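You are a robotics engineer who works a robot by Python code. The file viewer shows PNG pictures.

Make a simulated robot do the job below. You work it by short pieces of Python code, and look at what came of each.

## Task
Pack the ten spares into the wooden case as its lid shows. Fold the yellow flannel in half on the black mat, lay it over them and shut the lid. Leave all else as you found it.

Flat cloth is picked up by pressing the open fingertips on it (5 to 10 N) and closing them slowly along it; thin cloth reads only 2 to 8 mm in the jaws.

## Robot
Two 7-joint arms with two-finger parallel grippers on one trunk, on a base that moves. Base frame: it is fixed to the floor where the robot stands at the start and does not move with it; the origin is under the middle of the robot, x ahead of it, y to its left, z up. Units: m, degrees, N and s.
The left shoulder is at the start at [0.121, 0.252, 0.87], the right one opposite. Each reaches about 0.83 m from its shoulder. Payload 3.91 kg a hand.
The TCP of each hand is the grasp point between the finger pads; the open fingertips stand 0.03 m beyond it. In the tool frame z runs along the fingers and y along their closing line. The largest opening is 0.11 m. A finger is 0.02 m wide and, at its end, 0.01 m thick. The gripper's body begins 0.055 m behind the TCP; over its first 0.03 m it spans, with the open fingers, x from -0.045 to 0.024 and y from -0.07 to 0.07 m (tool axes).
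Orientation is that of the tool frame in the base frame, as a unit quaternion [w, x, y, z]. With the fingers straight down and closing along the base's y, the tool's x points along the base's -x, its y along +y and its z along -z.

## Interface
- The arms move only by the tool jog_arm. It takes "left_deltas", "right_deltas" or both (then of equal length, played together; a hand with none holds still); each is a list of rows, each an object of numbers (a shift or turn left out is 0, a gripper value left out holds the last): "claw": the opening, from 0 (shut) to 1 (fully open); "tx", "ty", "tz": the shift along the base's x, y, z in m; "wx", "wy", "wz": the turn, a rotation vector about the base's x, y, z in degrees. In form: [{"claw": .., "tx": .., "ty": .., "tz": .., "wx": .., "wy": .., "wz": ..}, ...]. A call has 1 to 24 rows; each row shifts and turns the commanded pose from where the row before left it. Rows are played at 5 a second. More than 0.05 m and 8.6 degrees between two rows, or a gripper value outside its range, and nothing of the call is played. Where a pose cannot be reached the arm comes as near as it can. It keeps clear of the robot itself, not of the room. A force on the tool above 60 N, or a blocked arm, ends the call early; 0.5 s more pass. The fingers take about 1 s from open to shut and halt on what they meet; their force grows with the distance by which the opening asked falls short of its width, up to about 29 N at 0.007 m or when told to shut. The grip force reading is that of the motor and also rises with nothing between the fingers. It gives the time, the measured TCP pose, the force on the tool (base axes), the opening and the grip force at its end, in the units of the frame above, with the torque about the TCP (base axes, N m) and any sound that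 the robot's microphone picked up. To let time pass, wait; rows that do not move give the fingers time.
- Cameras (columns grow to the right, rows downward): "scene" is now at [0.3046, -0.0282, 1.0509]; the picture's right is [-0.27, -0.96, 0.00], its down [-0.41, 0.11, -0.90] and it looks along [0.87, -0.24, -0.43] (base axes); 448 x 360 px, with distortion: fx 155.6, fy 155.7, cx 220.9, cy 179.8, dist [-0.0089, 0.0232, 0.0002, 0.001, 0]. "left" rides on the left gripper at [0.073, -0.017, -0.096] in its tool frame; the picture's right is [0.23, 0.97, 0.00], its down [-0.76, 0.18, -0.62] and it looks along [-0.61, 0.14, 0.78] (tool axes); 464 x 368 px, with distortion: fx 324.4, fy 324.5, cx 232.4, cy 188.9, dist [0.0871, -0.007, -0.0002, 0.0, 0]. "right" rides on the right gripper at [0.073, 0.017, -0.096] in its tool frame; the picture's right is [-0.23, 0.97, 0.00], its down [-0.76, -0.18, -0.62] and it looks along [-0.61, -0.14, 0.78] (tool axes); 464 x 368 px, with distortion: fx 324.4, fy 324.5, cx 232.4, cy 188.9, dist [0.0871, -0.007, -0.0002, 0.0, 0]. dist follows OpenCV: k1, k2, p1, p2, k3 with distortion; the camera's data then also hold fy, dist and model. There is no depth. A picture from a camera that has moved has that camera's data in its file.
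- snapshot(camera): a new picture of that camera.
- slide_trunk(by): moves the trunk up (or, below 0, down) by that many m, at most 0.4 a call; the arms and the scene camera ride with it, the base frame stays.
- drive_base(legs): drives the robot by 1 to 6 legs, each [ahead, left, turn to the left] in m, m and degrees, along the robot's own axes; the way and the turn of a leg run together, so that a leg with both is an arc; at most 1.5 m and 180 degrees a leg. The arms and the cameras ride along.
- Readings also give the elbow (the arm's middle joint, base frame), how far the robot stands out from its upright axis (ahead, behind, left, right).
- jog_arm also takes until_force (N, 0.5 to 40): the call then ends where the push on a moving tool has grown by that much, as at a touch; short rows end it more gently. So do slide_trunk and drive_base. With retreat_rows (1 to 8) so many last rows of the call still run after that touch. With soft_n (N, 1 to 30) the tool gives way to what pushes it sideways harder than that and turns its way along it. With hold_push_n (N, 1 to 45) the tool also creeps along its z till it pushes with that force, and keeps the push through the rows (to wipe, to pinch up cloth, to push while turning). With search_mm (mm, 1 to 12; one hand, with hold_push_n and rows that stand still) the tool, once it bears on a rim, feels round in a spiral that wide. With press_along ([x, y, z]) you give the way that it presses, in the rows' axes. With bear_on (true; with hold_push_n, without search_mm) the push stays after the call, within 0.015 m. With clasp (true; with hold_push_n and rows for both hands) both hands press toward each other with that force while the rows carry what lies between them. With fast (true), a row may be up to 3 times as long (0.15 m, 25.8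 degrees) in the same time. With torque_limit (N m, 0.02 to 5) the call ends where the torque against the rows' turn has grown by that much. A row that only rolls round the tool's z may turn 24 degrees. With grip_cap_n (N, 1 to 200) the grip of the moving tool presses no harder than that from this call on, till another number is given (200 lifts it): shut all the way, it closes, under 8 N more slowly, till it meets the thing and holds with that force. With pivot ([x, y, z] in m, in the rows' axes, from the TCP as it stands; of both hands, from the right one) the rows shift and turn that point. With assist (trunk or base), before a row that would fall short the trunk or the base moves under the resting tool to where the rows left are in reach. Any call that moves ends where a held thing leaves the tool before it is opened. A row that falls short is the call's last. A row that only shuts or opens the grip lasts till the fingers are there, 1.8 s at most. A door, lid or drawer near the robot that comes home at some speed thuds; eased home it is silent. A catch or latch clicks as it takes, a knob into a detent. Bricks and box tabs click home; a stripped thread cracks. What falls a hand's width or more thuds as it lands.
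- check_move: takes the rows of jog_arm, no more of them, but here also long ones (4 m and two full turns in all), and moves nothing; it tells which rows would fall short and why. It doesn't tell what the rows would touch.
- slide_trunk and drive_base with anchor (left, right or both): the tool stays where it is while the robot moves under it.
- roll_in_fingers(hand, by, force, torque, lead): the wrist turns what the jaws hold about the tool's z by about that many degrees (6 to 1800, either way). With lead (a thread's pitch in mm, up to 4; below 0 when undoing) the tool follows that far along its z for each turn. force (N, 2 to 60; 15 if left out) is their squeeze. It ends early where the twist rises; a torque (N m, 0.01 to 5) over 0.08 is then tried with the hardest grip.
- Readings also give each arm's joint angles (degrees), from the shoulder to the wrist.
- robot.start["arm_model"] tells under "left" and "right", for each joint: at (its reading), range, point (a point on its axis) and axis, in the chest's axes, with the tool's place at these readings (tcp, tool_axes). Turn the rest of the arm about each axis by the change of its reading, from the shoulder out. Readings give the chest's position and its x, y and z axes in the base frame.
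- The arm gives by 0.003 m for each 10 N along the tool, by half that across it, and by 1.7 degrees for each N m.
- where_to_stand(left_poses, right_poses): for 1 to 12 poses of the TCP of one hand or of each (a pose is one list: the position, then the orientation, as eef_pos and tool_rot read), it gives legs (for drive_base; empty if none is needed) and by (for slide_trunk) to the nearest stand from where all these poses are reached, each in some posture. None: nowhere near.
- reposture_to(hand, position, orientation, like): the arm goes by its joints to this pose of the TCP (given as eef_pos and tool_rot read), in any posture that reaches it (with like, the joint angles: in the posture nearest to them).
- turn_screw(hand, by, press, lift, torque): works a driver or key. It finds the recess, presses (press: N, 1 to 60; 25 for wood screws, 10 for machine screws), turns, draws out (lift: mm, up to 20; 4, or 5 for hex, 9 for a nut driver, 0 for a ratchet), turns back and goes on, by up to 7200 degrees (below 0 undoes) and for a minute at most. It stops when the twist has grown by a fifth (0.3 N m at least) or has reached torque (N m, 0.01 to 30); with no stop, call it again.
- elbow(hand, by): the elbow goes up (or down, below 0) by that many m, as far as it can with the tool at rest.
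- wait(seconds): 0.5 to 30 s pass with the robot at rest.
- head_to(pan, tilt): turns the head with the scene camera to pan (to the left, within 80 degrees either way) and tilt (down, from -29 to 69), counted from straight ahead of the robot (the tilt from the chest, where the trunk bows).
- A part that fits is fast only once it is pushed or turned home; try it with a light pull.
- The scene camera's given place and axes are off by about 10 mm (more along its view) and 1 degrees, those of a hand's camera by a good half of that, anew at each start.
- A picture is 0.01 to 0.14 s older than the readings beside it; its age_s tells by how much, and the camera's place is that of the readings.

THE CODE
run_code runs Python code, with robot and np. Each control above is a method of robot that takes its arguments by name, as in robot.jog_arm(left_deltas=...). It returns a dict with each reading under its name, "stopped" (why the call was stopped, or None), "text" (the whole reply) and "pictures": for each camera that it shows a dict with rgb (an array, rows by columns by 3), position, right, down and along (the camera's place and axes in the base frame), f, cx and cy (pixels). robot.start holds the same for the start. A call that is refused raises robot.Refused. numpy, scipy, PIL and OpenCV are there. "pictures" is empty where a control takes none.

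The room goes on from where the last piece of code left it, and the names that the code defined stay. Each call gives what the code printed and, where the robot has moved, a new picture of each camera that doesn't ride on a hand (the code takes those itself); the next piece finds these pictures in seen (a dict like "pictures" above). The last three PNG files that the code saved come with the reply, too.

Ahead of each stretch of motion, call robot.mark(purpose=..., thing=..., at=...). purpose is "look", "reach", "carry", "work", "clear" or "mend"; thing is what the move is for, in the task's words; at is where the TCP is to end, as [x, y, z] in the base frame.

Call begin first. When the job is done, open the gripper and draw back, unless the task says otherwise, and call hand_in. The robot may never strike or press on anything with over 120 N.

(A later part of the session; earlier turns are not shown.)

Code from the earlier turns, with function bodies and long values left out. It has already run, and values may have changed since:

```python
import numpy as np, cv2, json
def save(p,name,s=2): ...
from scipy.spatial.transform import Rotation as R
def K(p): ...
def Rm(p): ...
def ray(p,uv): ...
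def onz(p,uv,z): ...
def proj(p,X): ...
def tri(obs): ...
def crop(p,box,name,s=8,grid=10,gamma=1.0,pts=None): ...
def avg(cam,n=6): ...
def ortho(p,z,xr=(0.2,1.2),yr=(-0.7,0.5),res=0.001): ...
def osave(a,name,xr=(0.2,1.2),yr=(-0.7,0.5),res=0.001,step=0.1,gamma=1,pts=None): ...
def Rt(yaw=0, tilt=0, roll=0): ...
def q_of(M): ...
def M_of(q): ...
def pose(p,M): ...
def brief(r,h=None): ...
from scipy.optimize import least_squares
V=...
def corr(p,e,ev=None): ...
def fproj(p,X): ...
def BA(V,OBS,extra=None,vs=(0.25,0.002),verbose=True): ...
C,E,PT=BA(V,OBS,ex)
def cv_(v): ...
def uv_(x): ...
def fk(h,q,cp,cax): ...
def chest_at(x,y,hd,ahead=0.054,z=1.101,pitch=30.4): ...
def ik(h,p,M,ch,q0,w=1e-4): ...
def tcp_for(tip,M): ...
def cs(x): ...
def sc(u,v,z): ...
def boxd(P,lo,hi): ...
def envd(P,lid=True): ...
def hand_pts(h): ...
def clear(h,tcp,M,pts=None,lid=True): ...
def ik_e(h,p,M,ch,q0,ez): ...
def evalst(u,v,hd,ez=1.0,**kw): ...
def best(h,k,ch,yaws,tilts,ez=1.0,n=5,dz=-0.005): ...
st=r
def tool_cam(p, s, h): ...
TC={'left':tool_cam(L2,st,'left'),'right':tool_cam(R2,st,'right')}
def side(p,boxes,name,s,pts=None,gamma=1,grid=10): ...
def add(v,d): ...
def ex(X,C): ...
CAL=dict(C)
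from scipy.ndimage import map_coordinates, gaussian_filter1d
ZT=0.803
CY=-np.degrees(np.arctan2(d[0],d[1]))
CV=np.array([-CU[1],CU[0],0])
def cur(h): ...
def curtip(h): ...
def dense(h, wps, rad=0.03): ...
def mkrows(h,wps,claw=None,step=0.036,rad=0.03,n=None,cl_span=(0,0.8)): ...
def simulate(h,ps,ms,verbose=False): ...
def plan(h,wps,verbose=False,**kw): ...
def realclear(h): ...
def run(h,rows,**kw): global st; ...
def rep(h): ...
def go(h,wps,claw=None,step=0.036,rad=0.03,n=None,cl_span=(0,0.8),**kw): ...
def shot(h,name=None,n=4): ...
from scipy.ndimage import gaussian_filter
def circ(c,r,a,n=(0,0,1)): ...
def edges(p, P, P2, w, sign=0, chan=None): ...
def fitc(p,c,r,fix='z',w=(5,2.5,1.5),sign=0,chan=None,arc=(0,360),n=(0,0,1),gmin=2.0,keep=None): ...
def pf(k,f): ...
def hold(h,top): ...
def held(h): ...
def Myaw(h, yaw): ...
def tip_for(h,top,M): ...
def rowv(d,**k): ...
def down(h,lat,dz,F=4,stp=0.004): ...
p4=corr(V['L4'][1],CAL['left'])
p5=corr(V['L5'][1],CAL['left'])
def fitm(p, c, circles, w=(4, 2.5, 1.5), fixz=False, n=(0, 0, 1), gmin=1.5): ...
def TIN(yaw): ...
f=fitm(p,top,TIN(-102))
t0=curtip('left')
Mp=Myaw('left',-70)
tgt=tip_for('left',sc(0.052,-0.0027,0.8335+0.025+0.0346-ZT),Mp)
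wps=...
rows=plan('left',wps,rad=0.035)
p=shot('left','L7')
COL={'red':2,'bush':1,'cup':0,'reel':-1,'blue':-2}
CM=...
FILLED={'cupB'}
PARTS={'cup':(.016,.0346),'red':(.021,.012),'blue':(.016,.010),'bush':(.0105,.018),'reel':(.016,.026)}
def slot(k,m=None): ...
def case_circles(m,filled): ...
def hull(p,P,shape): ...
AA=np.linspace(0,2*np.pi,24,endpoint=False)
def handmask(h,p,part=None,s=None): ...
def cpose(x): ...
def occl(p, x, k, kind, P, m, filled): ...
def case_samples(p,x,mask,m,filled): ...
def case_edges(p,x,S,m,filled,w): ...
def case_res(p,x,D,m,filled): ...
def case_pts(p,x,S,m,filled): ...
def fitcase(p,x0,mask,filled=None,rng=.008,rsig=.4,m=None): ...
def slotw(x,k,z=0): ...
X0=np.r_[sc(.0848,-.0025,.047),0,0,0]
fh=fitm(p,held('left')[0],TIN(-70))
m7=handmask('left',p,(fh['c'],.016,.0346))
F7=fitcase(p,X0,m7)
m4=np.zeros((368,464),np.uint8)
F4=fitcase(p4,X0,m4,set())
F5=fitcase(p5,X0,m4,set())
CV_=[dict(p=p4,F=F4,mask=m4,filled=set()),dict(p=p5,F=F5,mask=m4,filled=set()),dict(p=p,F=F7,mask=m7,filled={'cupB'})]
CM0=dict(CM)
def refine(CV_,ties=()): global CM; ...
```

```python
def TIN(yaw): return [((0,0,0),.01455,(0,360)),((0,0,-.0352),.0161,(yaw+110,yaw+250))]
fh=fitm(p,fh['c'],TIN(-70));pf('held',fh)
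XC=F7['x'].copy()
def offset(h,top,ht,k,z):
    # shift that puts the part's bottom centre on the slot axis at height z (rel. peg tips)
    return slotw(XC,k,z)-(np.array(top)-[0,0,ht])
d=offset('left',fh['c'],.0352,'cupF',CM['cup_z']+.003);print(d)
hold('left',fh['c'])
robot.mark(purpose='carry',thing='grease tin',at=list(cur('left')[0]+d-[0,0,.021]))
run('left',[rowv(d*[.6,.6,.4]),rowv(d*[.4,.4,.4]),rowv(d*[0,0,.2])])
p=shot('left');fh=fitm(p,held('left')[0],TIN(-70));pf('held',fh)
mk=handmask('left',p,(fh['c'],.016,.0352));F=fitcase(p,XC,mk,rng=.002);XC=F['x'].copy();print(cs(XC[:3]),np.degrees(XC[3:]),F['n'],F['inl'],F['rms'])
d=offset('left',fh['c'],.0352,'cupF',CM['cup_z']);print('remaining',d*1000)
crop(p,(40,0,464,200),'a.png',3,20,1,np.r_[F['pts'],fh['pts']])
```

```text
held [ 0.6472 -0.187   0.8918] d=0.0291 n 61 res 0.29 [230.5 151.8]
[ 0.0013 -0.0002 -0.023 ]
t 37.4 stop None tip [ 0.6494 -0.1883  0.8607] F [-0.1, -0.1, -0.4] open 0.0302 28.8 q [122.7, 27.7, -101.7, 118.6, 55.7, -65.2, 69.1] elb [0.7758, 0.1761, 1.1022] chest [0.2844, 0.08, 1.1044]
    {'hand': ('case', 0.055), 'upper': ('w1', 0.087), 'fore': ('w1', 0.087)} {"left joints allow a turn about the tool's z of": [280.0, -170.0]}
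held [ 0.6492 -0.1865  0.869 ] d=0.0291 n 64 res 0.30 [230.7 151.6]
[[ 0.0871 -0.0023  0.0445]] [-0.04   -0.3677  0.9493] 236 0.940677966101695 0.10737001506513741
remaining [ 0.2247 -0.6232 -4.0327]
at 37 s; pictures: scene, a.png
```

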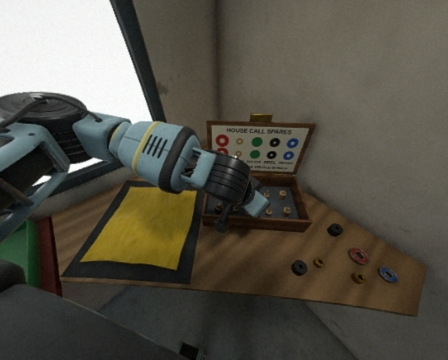

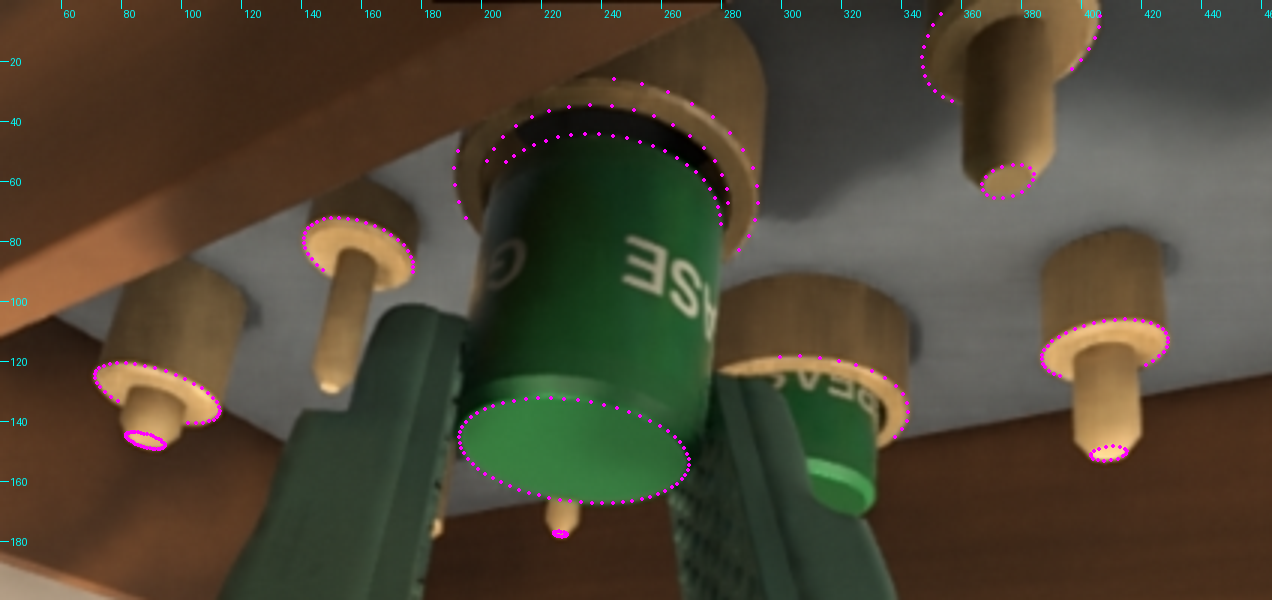

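```python
def insert(h,lat,dz,F=4):
    n=int(np.ceil(dz/.0035));rows=[rowv([lat[0],lat[1],-.001])]+[rowv([0,0,-dz/n])]*n
    z0=cur(h)[0][2];run(h,rows,until_force=F);print('went down %.1f mm'%((z0-cur(h)[0][2])*1000))
insert('left',d*.5,.025)
p=shot('left');fh=fitm(p,held('left')[0],TIN(-70)[:1]);pf('held',fh);print('top rel. peg tips',fh['c'][2]-XC[2])
crop(p,(40,0,464,250),'a.png',3,20,1,fh['pts'])
```

```text
t 38.7 stop stopped in row 4 (left hand): the force on the tool changed by as much as was asked; the commanded pose now lies on the row's line, as far along as the tool got tip [ 0.6496 -0.1885  0.8583] F [0.2, 0.3, -0.1] open 0.0302 29.0 q [122.3, 27.7, -101.7, 118.5, 55.2, -65.2, 69.1] elb [0.776, 0.1761, 1.0999] chest [0.2843, 0.0801, 1.1044]
    {'hand': ('case', 0.053), 'upper': ('w1', 0.087), 'fore': ('w1', 0.087)} {"left joints allow a turn about the tool's z of": [280.0, -170.0], 'stopped in row 4 (left hand)': "the force on the tool changed by as much as was asked; the commanded pose now lies on the row's line, as far along as the tool got"}
went down 2.4 mm
held [ 0.649  -0.1868  0.8665] d=0.0291 n 49 res 0.29 [230.4 151.6]
top rel. peg tips 0.019009703534168865
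at 39 s; pictures: scene, a.png
```

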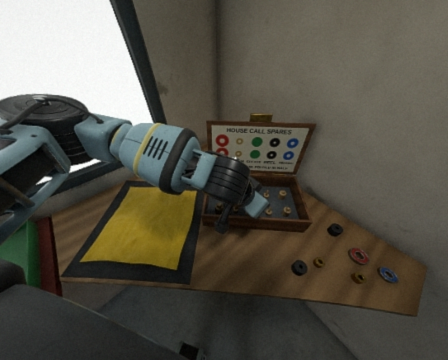

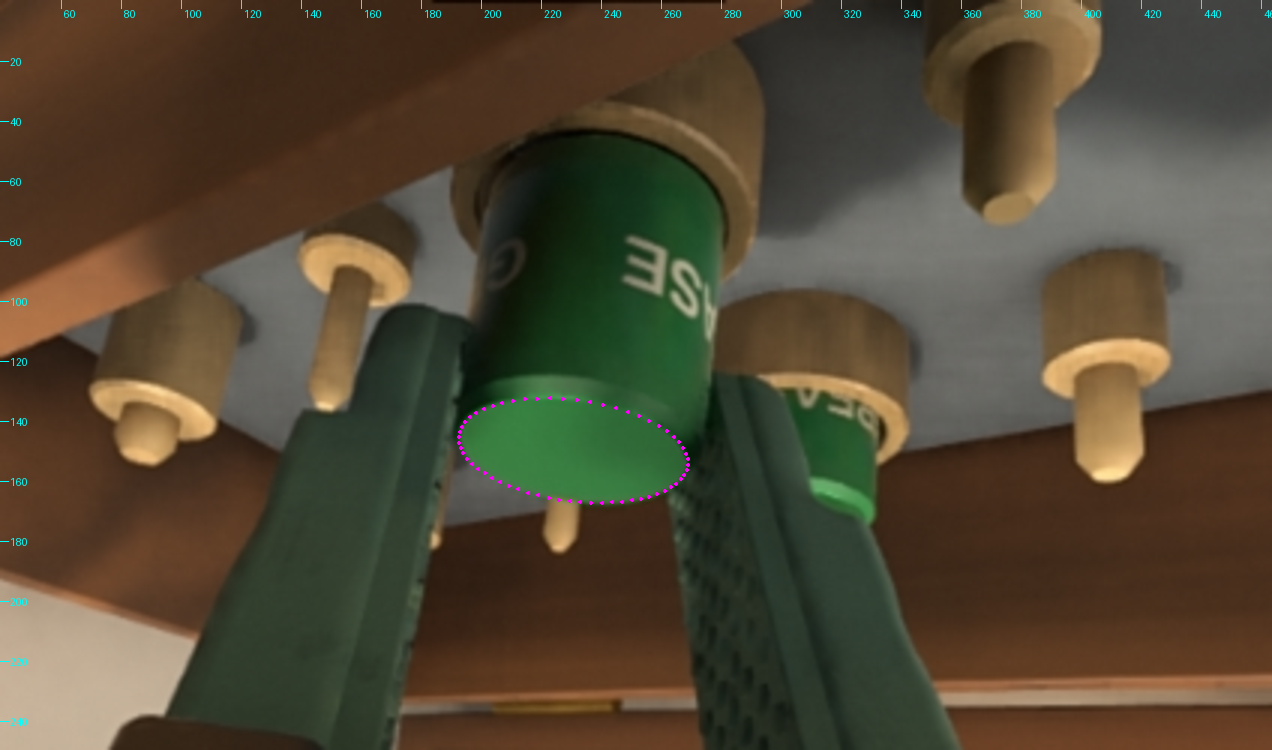

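```python
fh=fitm(p,held('left')[0],TIN(-70));mk=handmask('left',p,(fh['c'],.016,.0352));F=fitcase(p,XC,mk,rng=.002);XC=F['x'].copy();print(cs(XC[:3]),np.degrees(XC[3:]),F['n'],F['inl'],F['rms'])
cc=slotw(XC,'cupF',CM['cup_z']);print(cc,fh['c']-[0,0,.0352])
for dz in(0,.001):
    fb=fitc(p,np.r_[fh['c'][:2],cc[2]+dz],.016,arc=(60,180),w=(2,1.5),fix='zr');print(fb['c'],fb['c']-cc,fb['rms'])
crop(p,(170,10,310,120),'a.png',9,10,.6)
```

```text
[[ 0.0868 -0.0024  0.0456]] [-0.1022 -0.4261  0.9378] 216 0.9166666666666666 0.1171805832556792
[ 0.6492 -0.1871  0.8308] [ 0.6482 -0.1852  0.8321]
[ 0.6486 -0.1863  0.8308] [-0.0006  0.0008  0.    ] 0.26522538737979434
[ 0.6481 -0.1854  0.8318] [-0.001   0.0017  0.001 ] 0.27970094714639027
at 39 s; pictures: a.png
```

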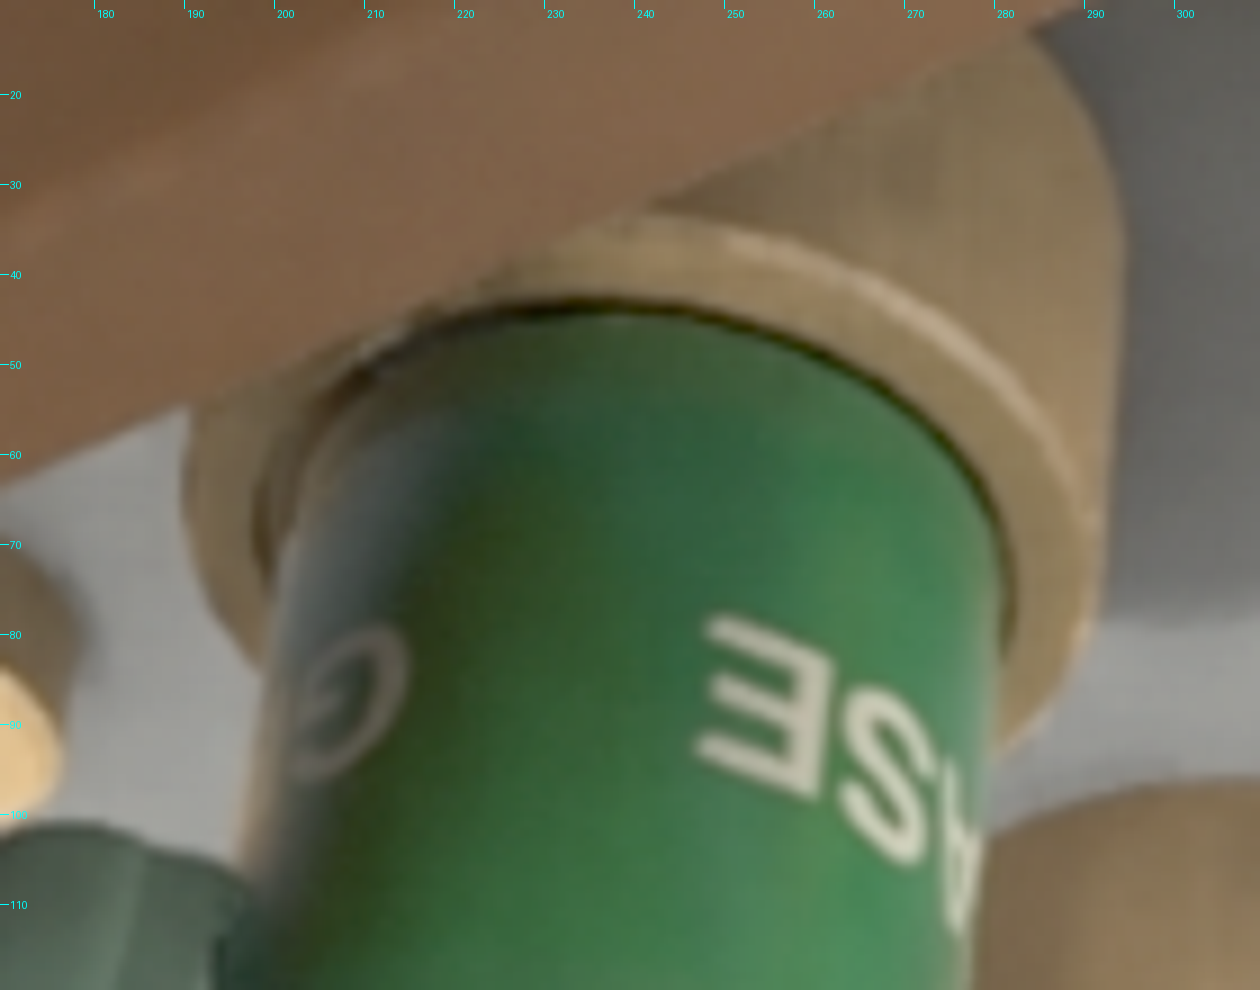

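```python
robot.mark(purpose='carry',thing='grease tin',at=list(cur('left')[0]-[0,0,.019]))
a0=cur('left')[0]
run('left',[rowv([.0006,-.0010,0])]);print((cur('left')[0]-a0)*1000)
p=shot('left');crop(p,(170,10,310,120),'b.png',6,10,.6)
```

```text
t 39.1 stop None tip [ 0.6498 -0.1897  0.8582] F [0.1, 0.4, -0.8] open 0.0302 29.7 q [122.2, 27.5, -101.7, 118.2, 55.3, -65.2, 69.0] elb [0.7761, 0.175, 1.1001] chest [0.2844, 0.0799, 1.1044]
    {'hand': ('case', 0.052), 'upper': ('w1', 0.088), 'fore': ('w1', 0.088)} {"left joints allow a turn about the tool's z of": [280.0, -170.0]}
[ 0.2 -1.2 -0.1]
at 39 s; pictures: scene, b.png
```

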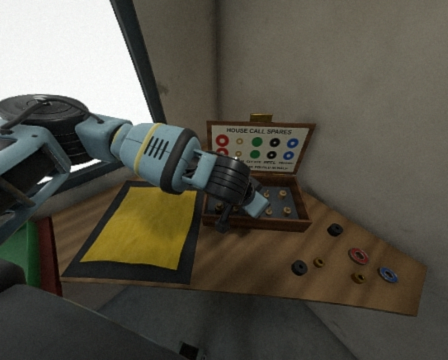

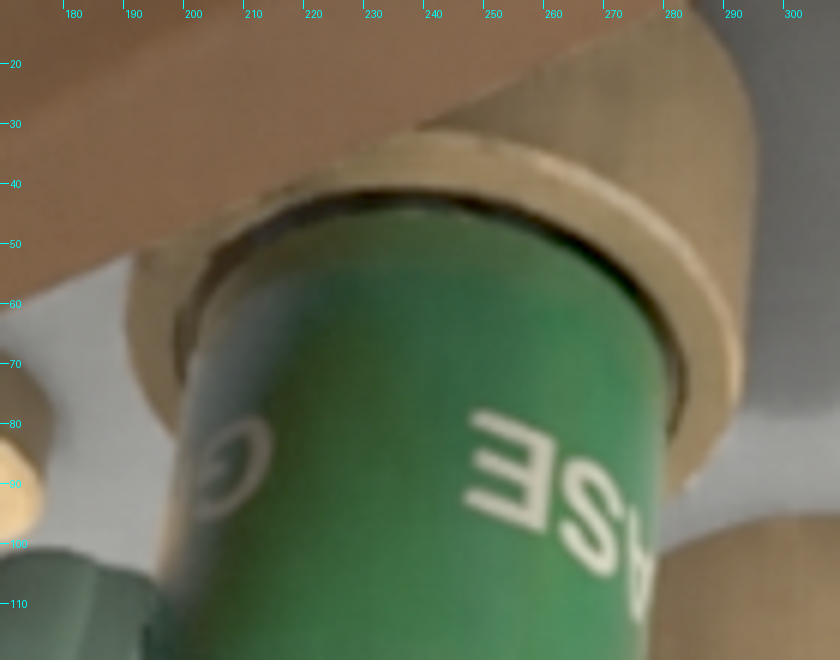

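```python
insert('left',[0,0],.023,5)
p=shot('left');fh=fitm(p,held('left')[0],TIN(-70)[:1]);pf('held',fh);print('top rel. peg tips',fh['c'][2]-XC[2])
crop(p,(40,0,464,250),'a.png',3,20,1,fh['pts'])
```

```text
t 41.3 stop stopped in row 8 (left hand): the force on the tool changed by as much as was asked; the commanded pose now lies on the row's line, as far along as the tool got tip [ 0.65   -0.1901  0.8403] F [0.3, 0.4, -0.3] open 0.0302 29.2 q [119.9, 27.3, -102.5, 117.5, 52.5, -64.6, 69.4] elb [0.7749, 0.1741, 1.087] chest [0.2843, 0.0801, 1.1044]
    {'hand': ('case', 0.034), 'upper': ('w1', 0.089), 'fore': ('w1', 0.089)} {"left joints allow a turn about the tool's z of": [290.0, -170.0], 'stopped in row 8 (left hand)': "the force on the tool changed by as much as was asked; the commanded pose now lies on the row's line, as far along as the tool got"}
went down 17.9 mm
held [ 0.6495 -0.1882  0.8484] d=0.0291 n 47 res 0.29 [230.5 151.3]
top rel. peg tips -0.0001386121233818427
at 41 s; pictures: scene, a.png
```

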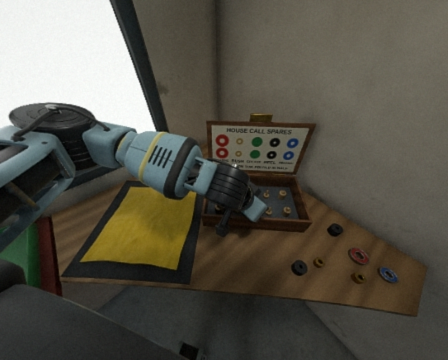

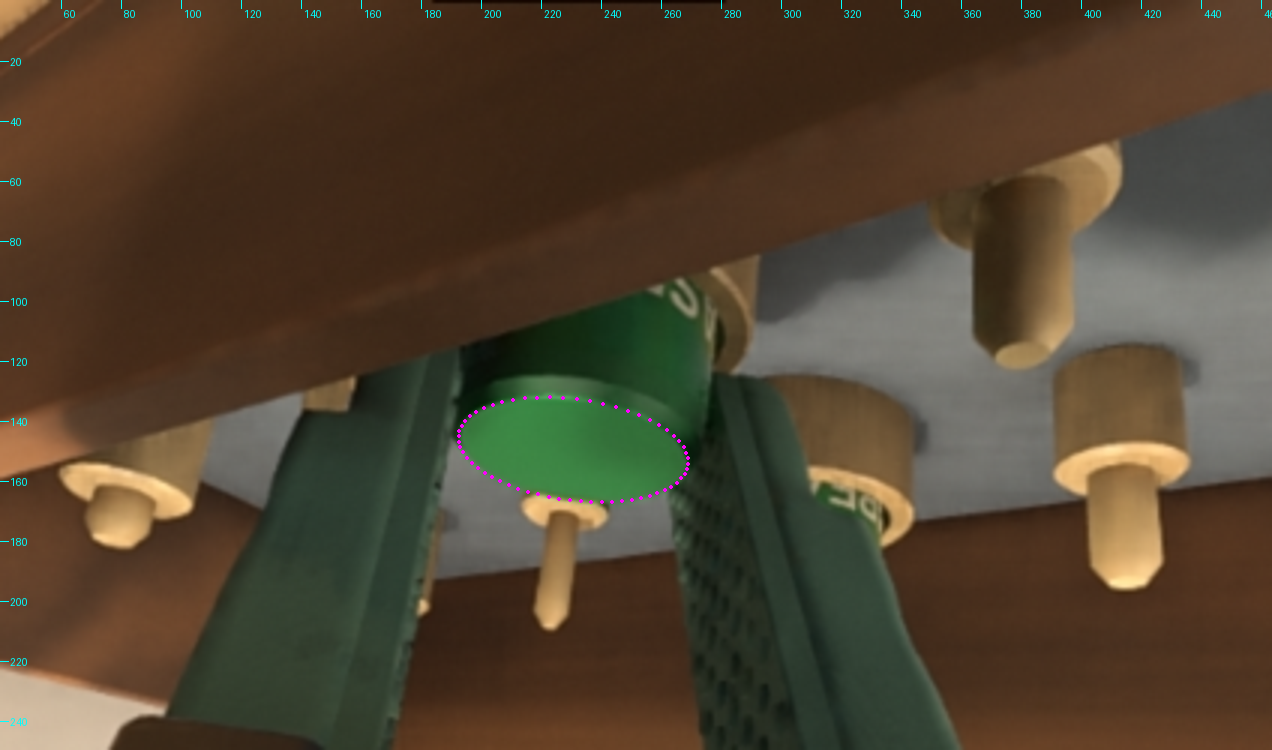

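```python
FILLED={'cupB','cupF'}
top=np.array([0.9428,-0.1545,0.815])
for yaw,tl in((-100,15),(-100,20),(-95,22),(-90,25),(-110,15),(-105,18)):
    Mg=Rt(yaw,tl);g=top+[0,0,-.0055]+0.007*CV;q,e,pts=ik('left',tcp_for(g,Mg),Mg,(st['chest position'],st['chest axes']),np.array([114.2, 45.9, -93.6, 76.6, 108.8, -54.6, -40.8]))
    P,r_=hand_pts('left');D=envd(P@Mg.T+tcp_for(g,Mg));print(yaw,tl,q.round(0),round(e,4),clear('left',tcp_for(g,Mg),Mg,pts),(D['w1']-r_).min().round(3),(D['lid']-r_).min().round(3))
Mg=Rt(-100,20);g=top+[0,0,-.0055];pre=g-0.04*Mg[:,2]+[0,0,0.012]
t0=curtip('left');z=cur('left')[1][:,2]
wps=[(t0-0.035*z+[0,0,0.025],cur('left')[1]),(sc(0.07,0.12,0.11),Rt(-76,30)),(sc(0.16,0.225,0.105),Rt(-90,26)),(sc(0.26,0.2,0.085),Rt(-98,22)),(pre,Mg)]
rows=plan('left',wps,True,claw=0.5,rad=0.04,cl_span=(0.2,0.6))
```

```text
-100 15 [116.  22. -99.  41. 106. -70. -46.] 0.0 {'hand': ('w1', 0.03), 'upper': ('w1', 0.108), 'fore': ('lid', 0.033)} 0.03 0.039
-100 20 [115.  26. -97.  45. 108. -66. -46.] 0.0 {'hand': ('w1', 0.025), 'upper': ('w1', 0.094), 'fore': ('w1', 0.03)} 0.025 0.04
-95 22 [115.  29. -97.  50. 107. -62. -39.] 0.0 {'hand': ('w1', 0.026), 'upper': ('w1', 0.085), 'fore': ('w1', 0.032)} 0.026 0.039
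-90 25 [115.  32. -97.  56. 105. -58. -32.] 0.0 {'hand': ('w1', 0.028), 'upper': ('w1', 0.075), 'fore': ('w1', 0.035)} 0.028 0.035
-110 15 [115.  19. -97.  34. 108. -74. -60.] 0.0 {'hand': ('w1', 0.028), 'upper': ('w1', 0.121), 'fore': ('w1', 0.031)} 0.028 0.039
-105 18 [115.  23. -97.  40. 108. -70. -53.] 0.0 {'hand': ('w1', 0.025), 'upper': ('w1', 0.105), 'fore': ('w1', 0.029)} 0.025 0.04
0 [ 0.644 -0.175  0.866] [ 120.   27. -102.  118.   53.  -65.   69.] 0.0 [0.78 0.17 1.09] {'hand': ('case', 0.035), 'upper': ('w1', 0.088), 'fore': ('w1', 0.088), 'fing': ('lid', 0.09)}
1 [ 0.642 -0.169  0.883] [ 122.   28. -101.  120.   55.  -66.   69.] 0.0 [0.78 0.18 1.1 ] {'hand': ('case', 0.052), 'upper': ('w1', 0.085), 'fore': ('w1', 0.085), 'fing': ('lid', 0.093)}
2 [ 0.643 -0.155  0.912] [125.  31. -99. 123.  59. -67.  68.] 0.0 [0.78 0.19 1.12] {'hand': ('case', 0.081), 'upper': ('w1', 0.077), 'fore': ('w1', 0.077), 'fing': ('lid', 0.101)}
3 [ 0.658 -0.132  0.925] [127.  36. -99. 125.  63. -66.  63.] 0.0 [0.78 0.23 1.12] {'hand': ('case', 0.091), 'upper': ('w1', 0.061), 'fore': ('w1', 0.061), 'fing': ('lid', 0.098)}
4 [ 0.68  -0.105  0.931] [128.  43. -99. 127.  67. -64.  56.] 0.0 [0.79 0.27 1.13] {'hand': ('lid', 0.084), 'upper': ('w1', 0.045), 'fore': ('w1', 0.045), 'fing': ('lid', 0.091)}
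5 [ 0.704 -0.078  0.936] [129.  50. -99. 127.  72. -63.  46.] 0.0 [0.78 0.3  1.13] {'hand': ('lid', 0.072), 'upper': ('w1', 0.034), 'fore': ('w1', 0.034), 'fing': ('lid', 0.082)}
6 [ 0.732 -0.058  0.938] [129.  55. -99. 125.  77. -61.  35.] 0.0 [0.78 0.33 1.12] {'hand': ('lid', 0.061), 'upper': ('w1', 0.027), 'fore': ('w1', 0.027), 'fing': ('lid', 0.065)}
7 [ 0.764 -0.043  0.937] [129.  58. -98. 121.  83. -60.  21.] 0.0 [0.78 0.35 1.12] {'hand': ('lid', 0.059), 'upper': ('w1', 0.024), 'fore': ('w1', 0.024), 'fing': ('lid', 0.048)}
8 [ 0.798 -0.029  0.936] [128.  61. -98. 115.  89. -61.   8.] 0.0 [0.77 0.37 1.12] {'hand': ('lid', 0.066), 'upper': ('w1', 0.023), 'fore': ('w1', 0.023), 'fing': ('lid', 0.052)}
9 [ 0.83  -0.018  0.935] [127.  61. -97. 108.  95. -62.  -4.] 0.0 [0.77 0.37 1.11] {'hand': ('lid', 0.072), 'upper': ('w1', 0.023), 'fore': ('w1', 0.023), 'fing': ('lid', 0.06)}
10 [ 0.859 -0.027  0.93 ] [126.  58. -96.  99.  98. -64. -14.] 0.0 [0.78 0.35 1.11] {'hand': ('lid', 0.064), 'upper': ('w1', 0.024), 'fore': ('w1', 0.024), 'fing': ('lid', 0.052)}
11 [ 0.888 -0.049  0.924] [125.  52. -96.  89. 101. -65. -22.] 0.0 [0.78 0.32 1.11] {'hand': ('lid', 0.043), 'upper': ('w1', 0.03), 'fore': ('w1', 0.03), 'fing': ('lid', 0.043)}
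12 [ 0.914 -0.072  0.916] [123.  45. -95.  77. 104. -68. -30.] 0.0 [0.79 0.28 1.1 ] {'hand': ('lid', 0.022), 'upper': ('w1', 0.04), 'fore': ('w1', 0.038), 'fing': ('lid', 0.048)}
13 [ 0.932 -0.099  0.904] [121.  38. -95.  65. 105. -69. -36.] 0.0 [0.79 0.24 1.1 ] {'hand': ('lid', 0.012), 'upper': ('w1', 0.056), 'fore': ('w1', 0.03), 'fing': ('lid', 0.062)}
14 [ 0.942 -0.121  0.892] [120.  32. -95.  55. 106. -70. -41.] 0.0 [0.78 0.2  1.09] {'hand': ('lid', 0.021), 'upper': ('w1', 0.073), 'fore': ('w1', 0.028), 'fing': ('lid', 0.072)}
15 [ 0.947 -0.131  0.887] [119.  29. -94.  50. 106. -71. -43.] 0.0 [0.78 0.18 1.09] {'hand': ('w1', 0.023), 'upper': ('w1', 0.083), 'fore': ('w1', 0.028), 'fing': ('lid', 0.079)}
rows 15 {'hand': ('lid', 0.012, 13), 'upper': ('w1', 0.023, 8), 'fore': ('w1', 0.023, 8), 'fing': ('lid', 0.043, 11)} [119.  29. -94.  50. 106. -71. -43.] [0.778 0.182 1.087]
every row is in reach
at 41 s; pictures: scene
```

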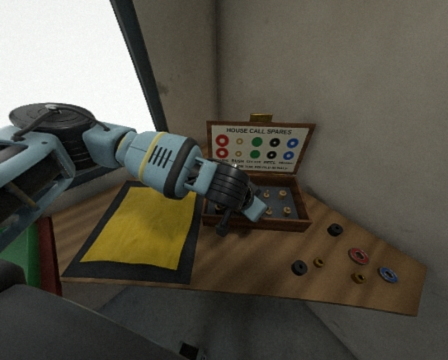

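```python
Mg=Rt(-100,19);pre=g-0.032*Mg[:,2]+[0,0,0.012]
wps=[(t0-0.035*z+[0,0,0.025],cur('left')[1]),(sc(0.07,0.12,0.11),Rt(-76,30)),(sc(0.17,0.225,0.095),Rt(-92,26)),(sc(0.275,0.195,0.07),Rt(-100,20)),(pre,Mg)]
rows=plan('left',wps,claw=0.5,rad=0.035,cl_span=(0.2,0.6))
```

```text
rows 15 {'hand': ('lid', 0.017, 13), 'upper': ('w1', 0.023, 8), 'fore': ('w1', 0.023, 8), 'fing': ('lid', 0.044, 7)} [119.  27. -95.  49. 106. -71. -43.] [0.775 0.175 1.085]
every row is in reach
at 41 s; pictures: scene
```

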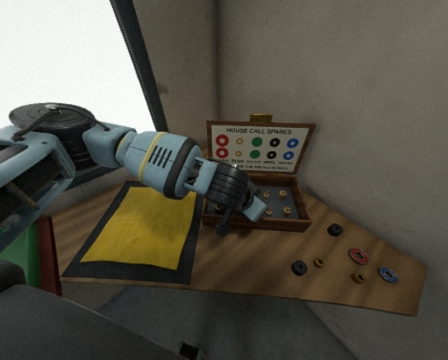

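```python
robot.mark(purpose='clear',thing='grease tin',at=list(t0-0.065*z+[0,0,.025]))
run('left',[{'claw':0.38}])
rows,ps,ms=mkrows('left',wps,claw=0.5,rad=0.035,cl_span=(0.2,0.6))
robot.mark(purpose='reach',thing='blue bearing behind the lid',at=list(tcp_for(g,Mg)))
run('left',rows)
p=shot('left','L8');crop(p,(0,0,464,368),'a.png',3,20,1,fproj(p,np.array([top,PT['redF']])))
```

```text
t 41.8 stop None tip [ 0.65   -0.19    0.8403] F [0.0, 0.6, -0.1] open 0.0414 0.0 q [119.9, 27.3, -102.5, 117.6, 52.5, -64.6, 69.5] elb [0.7749, 0.1741, 1.087] chest [0.2843, 0.08, 1.1045]
    {'hand': ('case', 0.034), 'upper': ('w1', 0.089), 'fore': ('w1', 0.089)} {'left_mean force': [0.14, 0.49, -0.07], 'right_mean force': [-0.23, 0.11, 0.01], "left joints allow a turn about the tool's z of": [290.0, -170.0]}
t 45.3 stop None tip [ 0.9439 -0.1438  0.8519] F [-0.4, 0.3, -0.7] open 0.0554 0.0 q [119.2, 27.5, -95.4, 48.5, 106.5, -71.0, -43.5] elb [0.776, 0.175, 1.0851] chest [0.2847, 0.0799, 1.1031]
    {'hand': ('w1', 0.025), 'upper': ('w1', 0.088), 'fore': ('w1', 0.03)} {"left joints allow a turn about the tool's z of": [130.0, -220.0]}
at 45 s; pictures: scene, a.png
```

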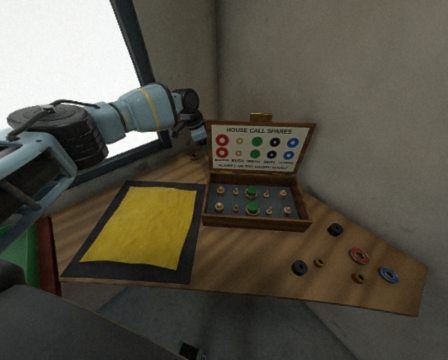

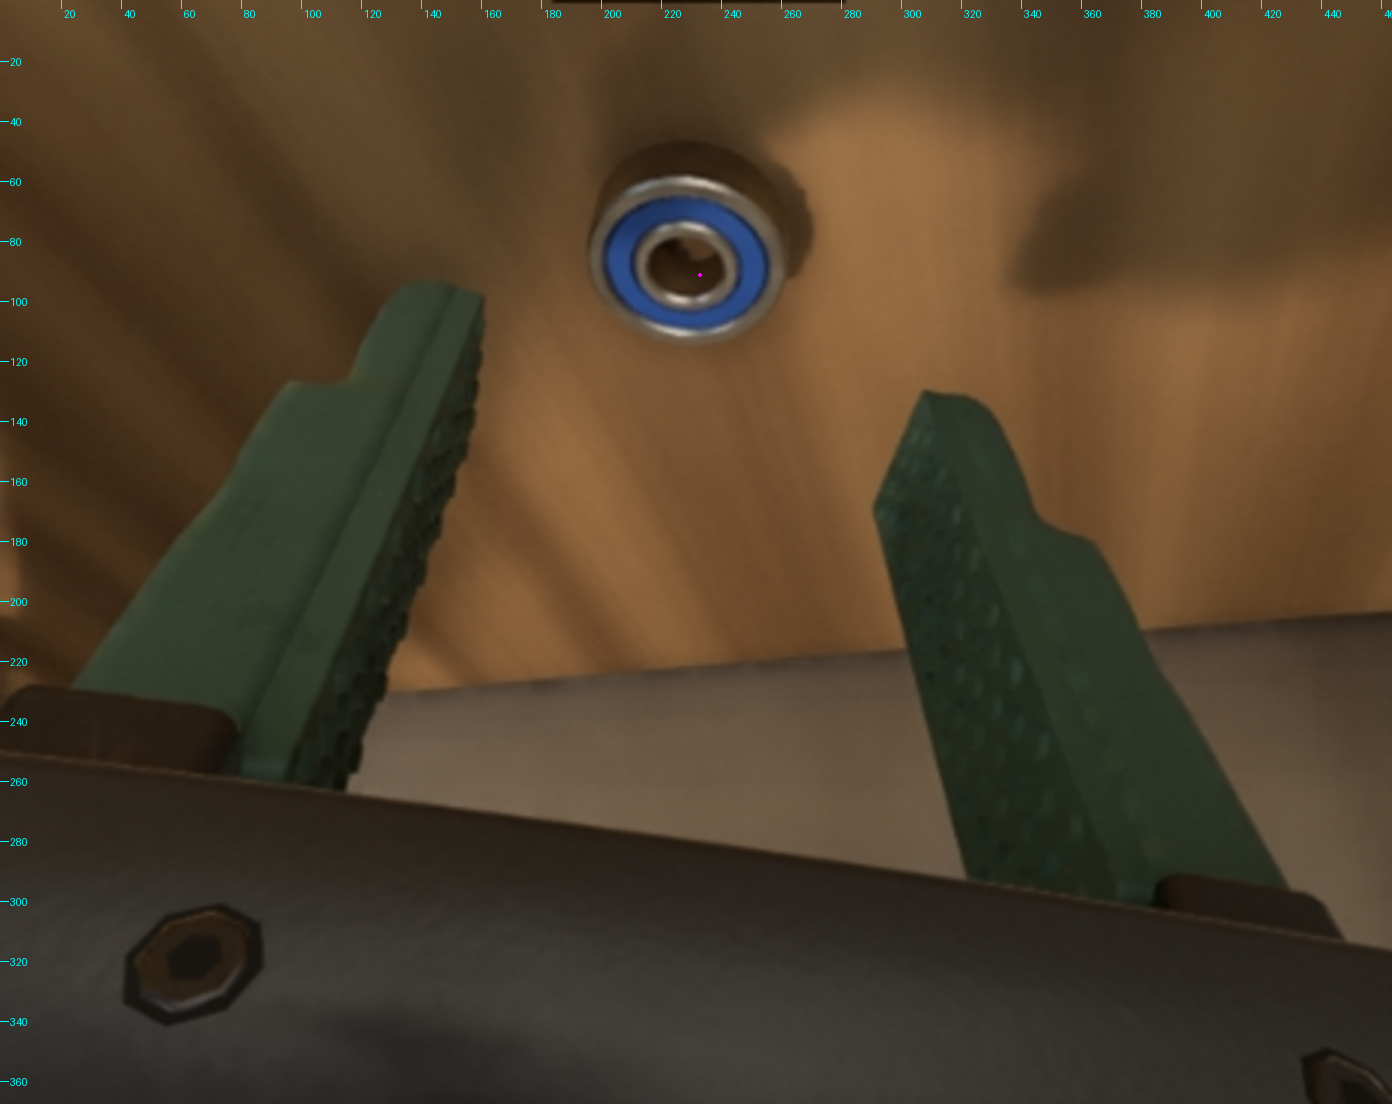

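```python
c=onz(p,(228,88),.815)
fs=[fitc(p,c,r_,w=(2,1.5,1.2),**kw) for r_,kw in((.0161,{}),(.0133,dict(chan=(-1,0,1),sign=-1)),(.0084,dict(chan=(-1,0,1),sign=1)),(.0063,{}))]
for f in fs: pf('ring',f)
fb=fitc(p,fs[0]['c']-[0,0,.01],fs[0]['r'],arc=(10,150),w=(3,2,1.5),fix='zr');pf('bottom',fb)
crop(p,(180,35,280,125),'a.png',9,10,.7,np.concatenate([a['pts'] for a in fs+[fb]]));print(p['position'])
```

```text
ring [ 0.9404 -0.1532  0.815 ] d=0.0317 n 46 res 0.27 [227.9  88.5]
ring [ 0.9405 -0.1533  0.815 ] d=0.0255 n 72 res 0.16 [228.2  88.7]
ring [ 0.9405 -0.1533  0.815 ] d=0.0172 n 72 res 0.19 [228.2  88.8]
ring [ 0.9405 -0.1533  0.815 ] d=0.0120 n 58 res 0.18 [228.2  88.7]
bottom [ 0.9405 -0.1541  0.805 ] d=0.0317 n 68 res 0.08 [229.7  76.3]
[ 0.9454 -0.0481  0.9392]
at 45 s; pictures: a.png
```

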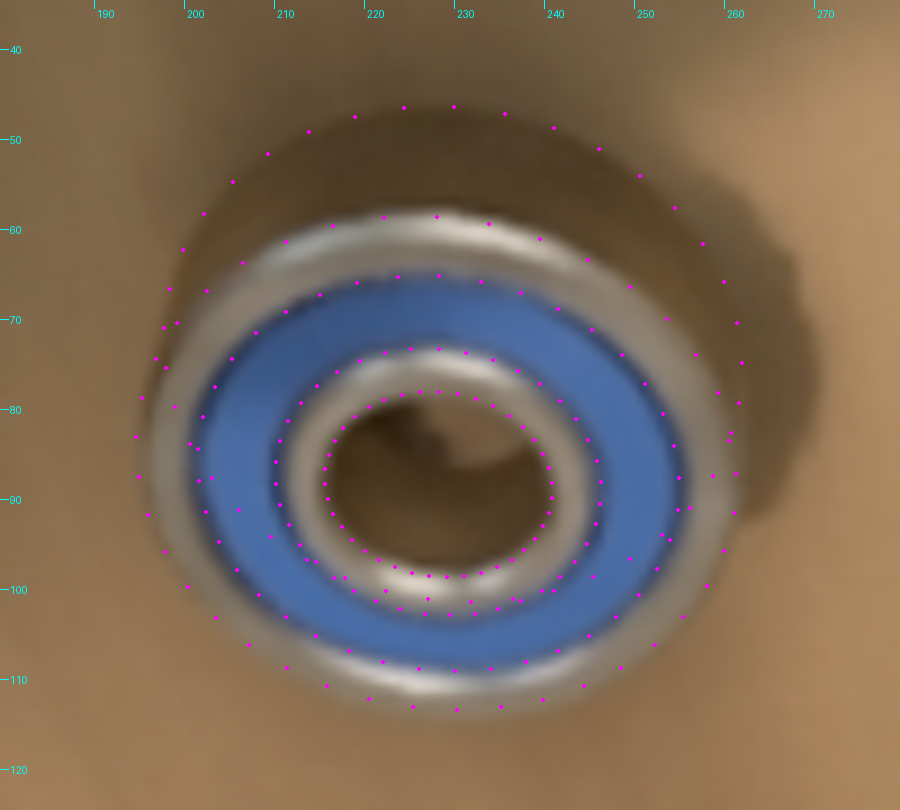

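```python
def fwd(yaw): return np.array([np.cos(np.radians(yaw)),np.sin(np.radians(yaw)),0])
def BLUE(yaw): return [((0,0,0),.01275,(0,360),-1,(-1,0,1)),((0,0,0),.0086,(0,360),1,(-1,0,1)),((0,0,0),.006,(0,360))]
top=fs[1]['c'];g=top+[0,0,-.0053]+.002*fwd(-100)
rows,ps,ms=mkrows('left',[(g,Mg)],claw=0.44,n=4)
robot.mark(purpose='reach',thing='blue bearing behind the lid',at=list(ps[-1]))
run('left',rows+[{'claw':0.0}])
p=shot('left');f=fitm(p,top,BLUE(-100));pf('held',f)
crop(p,(130,40,340,200),'a.png',5,20,.7,f['pts'])
```

```text
t 47.2 stop None tip [ 0.9403 -0.155   0.8096] F [0.6, 0.4, 0.3] open 0.0306 29.2 q [115.6, 24.7, -97.1, 45.0, 107.0, -66.5, -45.2] elb [0.7691, 0.1601, 1.066] chest [0.2843, 0.0803, 1.1045]
    {'hand': ('w1', 0.033), 'upper': ('w1', 0.099), 'fore': ('w1', 0.038)} {"left joints allow a turn about the tool's z of": [120.0, -220.0]}
held [ 0.9409 -0.1525  0.8156] d=0.0255 n 138 res 0.28 [231.7 140.9]
at 47 s; pictures: scene, a.png
```

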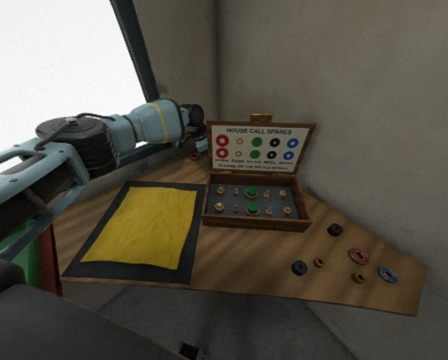

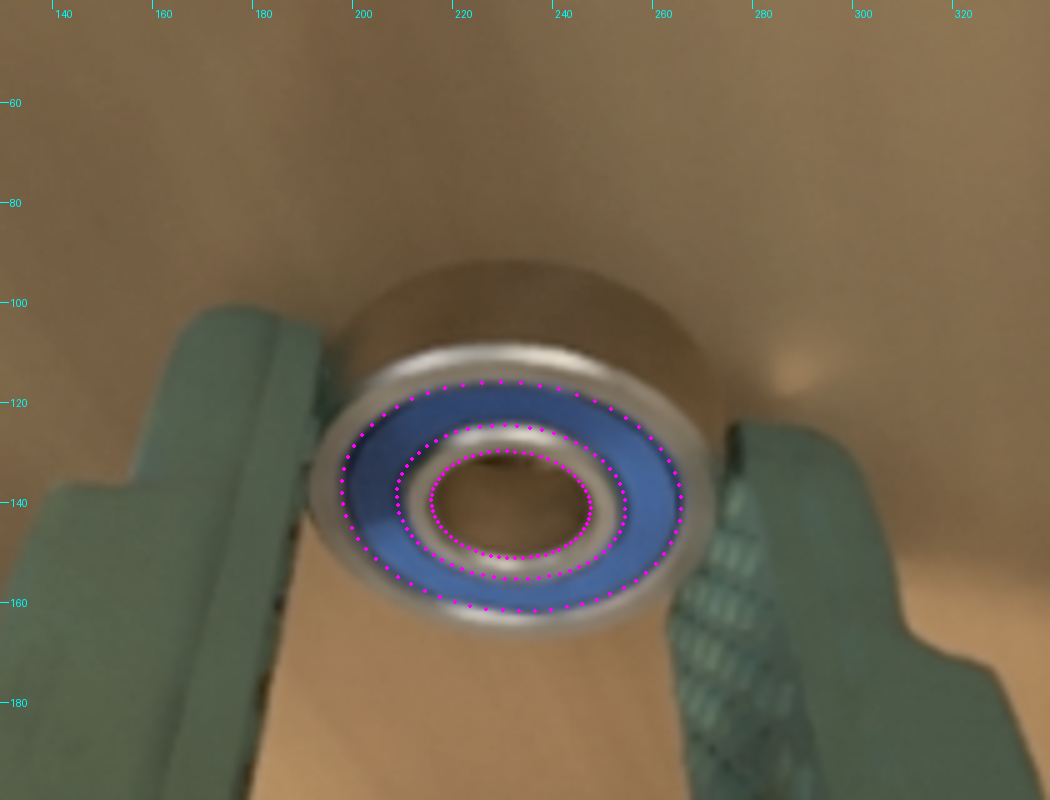

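```python
f=fitm(p,np.r_[f['c'][:2],.8152],BLUE(-100),fixz=True);pf('held',f);hold('left',f['c']);t0=curtip('left')
for yaw in(-50,-60,-70,-80):
    Mp=Myaw('left',yaw);tg=tip_for('left',slotw(XC,'blueB'),Mp);P,r_=hand_pts('left');D=envd(P@Mp.T+tcp_for(tg,Mp));print(yaw,{k:(D[k]-r_).min().round(3) for k in D})
Mp=Myaw('left',-68);tgt=tip_for('left',slotw(XC,'blueB',.010+.022),Mp)
wps=[(t0+[-0.003,0.015,0.04],Myaw('left',-100)),(sc(0.27,0.205,0.07),Myaw('left',-100)),(sc(0.17,0.235,0.095),Myaw('left',-92)),(sc(0.075,0.16,0.105),Myaw('left',-78)),(sc(0.095,-0.06,0.10),Mp),(tgt,Mp)]
rows=plan('left',wps,True,rad=0.035)
```

```text
held [ 0.9409 -0.1529  0.8152] d=0.0255 n 131 res 0.29 [231.8 140.9]
-50 {'w1': np.float64(0.368), 'w2': np.float64(0.049), 'tab': np.float64(0.104), 'shelf': np.float64(0.482), 'case': np.float64(0.05), 'lid': np.float64(0.016), 'ltab': np.float64(0.067)}
-60 {'w1': np.float64(0.368), 'w2': np.float64(0.06), 'tab': np.float64(0.104), 'shelf': np.float64(0.469), 'case': np.float64(0.05), 'lid': np.float64(0.008), 'ltab': np.float64(0.062)}
-70 {'w1': np.float64(0.369), 'w2': np.float64(0.07), 'tab': np.float64(0.104), 'shelf': np.float64(0.46), 'case': np.float64(0.05), 'lid': np.float64(0.0), 'ltab': np.float64(0.06)}
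-80 {'w1': np.float64(0.358), 'w2': np.float64(0.058), 'tab': np.float64(0.104), 'shelf': np.float64(0.455), 'case': np.float64(0.05), 'lid': np.float64(-0.005), 'ltab': np.float64(0.061)}
0 [ 0.942 -0.145  0.838] [116.  25. -97.  45. 107. -67. -45.] 0.0 [0.77 0.16 1.07] {'hand': ('w1', 0.033), 'upper': ('w1', 0.099), 'fore': ('w1', 0.039), 'fing': ('lid', 0.085)}
1 [ 0.941 -0.138  0.855] [117.  27. -97.  49. 107. -68. -43.] 0.0 [0.77 0.17 1.08] {'hand': ('lid', 0.031), 'upper': ('w1', 0.09), 'fore': ('w1', 0.038), 'fing': ('lid', 0.08)}
2 [ 0.938 -0.118  0.881] [120.  32. -97.  57. 106. -69. -40.] 0.0 [0.78 0.2  1.09] {'hand': ('lid', 0.018), 'upper': ('w1', 0.073), 'fore': ('w1', 0.034), 'fing': ('lid', 0.069)}
3 [ 0.933 -0.09   0.896] [122.  38. -98.  65. 106. -69. -37.] 0.0 [0.79 0.24 1.1 ] {'hand': ('lid', 0.016), 'upper': ('w1', 0.055), 'fore': ('w1', 0.028), 'fing': ('lid', 0.065)}
4 [ 0.916 -0.063  0.906] [124.  45. -98.  76. 104. -69. -31.] 0.0 [0.79 0.27 1.11] {'hand': ('lid', 0.028), 'upper': ('w1', 0.041), 'fore': ('w1', 0.036), 'fing': ('lid', 0.055)}
5 [ 0.891 -0.041  0.914] [126.  50. -99.  87. 102. -68. -23.] 0.0 [0.79 0.31 1.11] {'hand': ('w1', 0.046), 'upper': ('w1', 0.032), 'fore': ('w1', 0.032), 'fing': ('lid', 0.053)}
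6 [ 0.865 -0.02   0.922] [ 128.   55. -100.   97.   99.  -68.  -15.] 0.0 [0.78 0.34 1.12] {'hand': ('lid', 0.063), 'upper': ('w1', 0.026), 'fore': ('w1', 0.026), 'fing': ('lid', 0.062)}
7 [ 0.835 -0.014  0.928] [ 130.   58. -100.  105.   96.  -68.   -5.] 0.0 [0.78 0.35 1.12] {'hand': ('lid', 0.067), 'upper': ('w1', 0.025), 'fore': ('w1', 0.025), 'fing': ('lid', 0.067)}
8 [ 0.801 -0.021  0.931] [ 131.   57. -101.  112.   93.  -67.    7.] 0.0 [0.78 0.35 1.13] {'hand': ('lid', 0.062), 'upper': ('w1', 0.025), 'fore': ('w1', 0.025), 'fing': ('lid', 0.062)}
9 [ 0.767 -0.03   0.934] [ 132.   56. -101.  117.   89.  -68.   19.] 0.0 [0.78 0.34 1.13] {'hand': ('lid', 0.062), 'upper': ('w1', 0.027), 'fore': ('w1', 0.027), 'fing': ('lid', 0.061)}
10 [ 0.737 -0.043  0.936] [ 132.   52. -101.  121.   86.  -69.   30.] 0.0 [0.78 0.32 1.14] {'hand': ('lid', 0.059), 'upper': ('w1', 0.031), 'fore': ('w1', 0.031), 'fing': ('lid', 0.07)}
11 [ 0.721 -0.072  0.936] [ 132.   46. -100.  119.   85.  -69.   37.] 0.0 [0.78 0.29 1.14] {'hand': ('lid', 0.05), 'upper': ('w1', 0.04), 'fore': ('w1', 0.04), 'fing': ('lid', 0.07)}
12 [ 0.71  -0.104  0.935] [ 132.   40. -100.  116.   84.  -69.   41.] 0.0 [0.78 0.25 1.14] {'hand': ('lid', 0.047), 'upper': ('w1', 0.053), 'fore': ('w1', 0.053), 'fing': ('lid', 0.067)}
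13 [ 0.698 -0.137  0.934] [ 131.   34. -100.  111.   84.  -69.   45.] 0.0 [0.78 0.21 1.15] {'hand': ('lid', 0.045), 'upper': ('w1', 0.071), 'fore': ('w1', 0.071), 'fing': ('lid', 0.064)}
14 [ 0.686 -0.17   0.933] [131.  27. -99. 106.  84. -70.  47.] 0.0 [0.77 0.18 1.15] {'hand': ('lid', 0.043), 'upper': ('w1', 0.09), 'fore': ('w1', 0.09), 'fing': ('lid', 0.062)}
15 [ 0.675 -0.203  0.932] [130.  21. -99. 100.  84. -70.  49.] 0.0 [0.76 0.14 1.15] {'hand': ('lid', 0.041), 'upper': ('w1', 0.113), 'fore': ('w1', 0.113), 'fing': ('lid', 0.059)}
16 [ 0.664 -0.235  0.931] [129.  15. -99.  94.  84. -70.  50.] 0.0 [0.75 0.11 1.14] {'hand': ('lid', 0.037), 'upper': ('w1', 0.138), 'fore': ('ltab', 0.11), 'fing': ('lid', 0.055)}
17 [ 0.661 -0.267  0.921] [128.  10. -99.  86.  84. -70.  49.] 0.0 [0.73 0.08 1.13] {'hand': ('lid', 0.026), 'upper': ('lid', 0.161), 'fore': ('ltab', 0.098), 'fing': ('lid', 0.043)}
18 [ 0.663 -0.29   0.909] [126.   6. -99.  79.  84. -69.  46.] 0.0 [0.72 0.06 1.12] {'hand': ('lid', 0.013), 'upper': ('lid', 0.149), 'fore': ('ltab', 0.086), 'fing': ('lid', 0.03)}
19 [ 0.664 -0.301  0.903] [ 125.    4. -100.   75.   84.  -68.   44.] 0.0 [0.71 0.06 1.12] {'hand': ('lid', 0.007), 'upper': ('lid', 0.144), 'fore': ('lid', 0.08), 'fing': ('lid', 0.024)}
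rows 19 {'hand': ('lid', 0.007, 19), 'upper': ('w1', 0.025, 7), 'fore': ('w1', 0.025, 7), 'fing': ('lid', 0.024, 19)} [ 125.    4. -100.   75.   84.  -68.   44.] [0.712 0.055 1.12 ]
every row is in reach
at 47 s; pictures: scene
```

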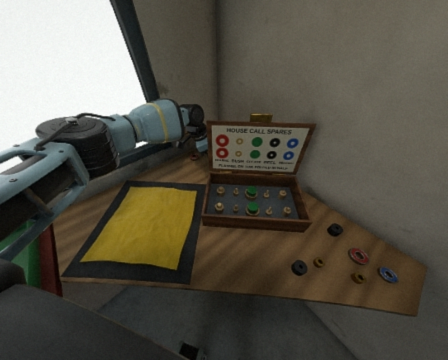

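```python
tc=corr(TC['left'],CAL['left'])
def onplane(p,uv,n,d):
    r_=ray(p,uv);o=np.array(p['position']);n=np.array(n,float);return o+r_*((d-o@n)/(r_@n))[:,None]
print(onplane(tc,[(146,95),(136,92),(120,90),(100,120),(75,124),(62,137),(45,165),(0,215)],(1,0,0),.01)+[0,.033,0])
# case interior from L2 and L7
pL2=cv_('L2');print('L2 inner top corners',cs(onz(pL2,[(15,38),(256.5,39.5),(262.5,46),(8,45)],ZT+.061)))
p7=corr(V['L7'][1],CAL['left']);t7,R7=cpose(F7['x'])
for z in(.015,.016,.017):
    print(z,(onz(p7,[(0,131),(120,182),(0,76),(140,0),(185,205),(464,179)],t7[2]+z)-t7)@R7)
print('floor',(onz(p7,[(53,67),(155,132),(340,117),(464,90)],t7[2]-.0352)-t7)@R7)
for yaw in(-25,-32,-40,-45):
    Mp=Myaw('left',yaw);tg=tip_for('left',slotw(XC,'blueB'),Mp);P,r_=hand_pts('left');D=envd(P@Mp.T+tcp_for(tg,Mp));print(yaw,{k:float((D[k]-r_).min().round(3)) for k in('w2','lid')})
```

```text
[[ 0.01   -0.0003  0.0277]
 [ 0.01   -0.0038  0.0282]
 [ 0.01   -0.0088  0.0269]
 [ 0.01   -0.0089  0.0044]
 [ 0.01   -0.014  -0.0005]
 [ 0.01   -0.0146 -0.0079]
 [ 0.01   -0.0136 -0.0203]
 [ 0.01   -0.0143 -0.037 ]]
L2 inner top corners [[ 0.1659 -0.1425  0.061 ]
 [ 0.1641  0.1429  0.061 ]
 [ 0.1715  0.1506  0.061 ]
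 [ 0.1739 -0.1538  0.061 ]]
0.015 [[-0.0592 -0.1542  0.0155]
 [ 0.0266 -0.1564  0.0149]
 [-0.0838 -0.0913  0.0156]
 [-0.081  -0.0046  0.0156]
 [ 0.0932 -0.1456  0.0145]
 [ 0.0932  0.0692  0.0143]]
0.016 [[-0.06   -0.1515  0.0165]
 [ 0.0248 -0.1537  0.0159]
 [-0.0843 -0.0894  0.0166]
 [-0.0815 -0.0037  0.0166]
 [ 0.0906 -0.143   0.0155]
 [ 0.0905  0.0692  0.0153]]
0.017 [[-0.0608 -0.1488  0.0175]
 [ 0.023  -0.1509  0.0169]
 [-0.0848 -0.0874  0.0176]
 [-0.082  -0.0028  0.0176]
 [ 0.088  -0.1404  0.0165]
 [ 0.0879  0.0691  0.0163]]
floor [[-0.0492 -0.1422 -0.0348]
 [ 0.0392 -0.1431 -0.0354]
 [ 0.0793  0.0049 -0.0358]
 [ 0.0812  0.0735 -0.0358]]
-25 {'w2': 0.027, 'lid': 0.044}
-32 {'w2': 0.032, 'lid': 0.036}
-40 {'w2': 0.039, 'lid': 0.027}
-45 {'w2': 0.044, 'lid': 0.021}
at 47 s; pictures: none, as the robot has not moved
```

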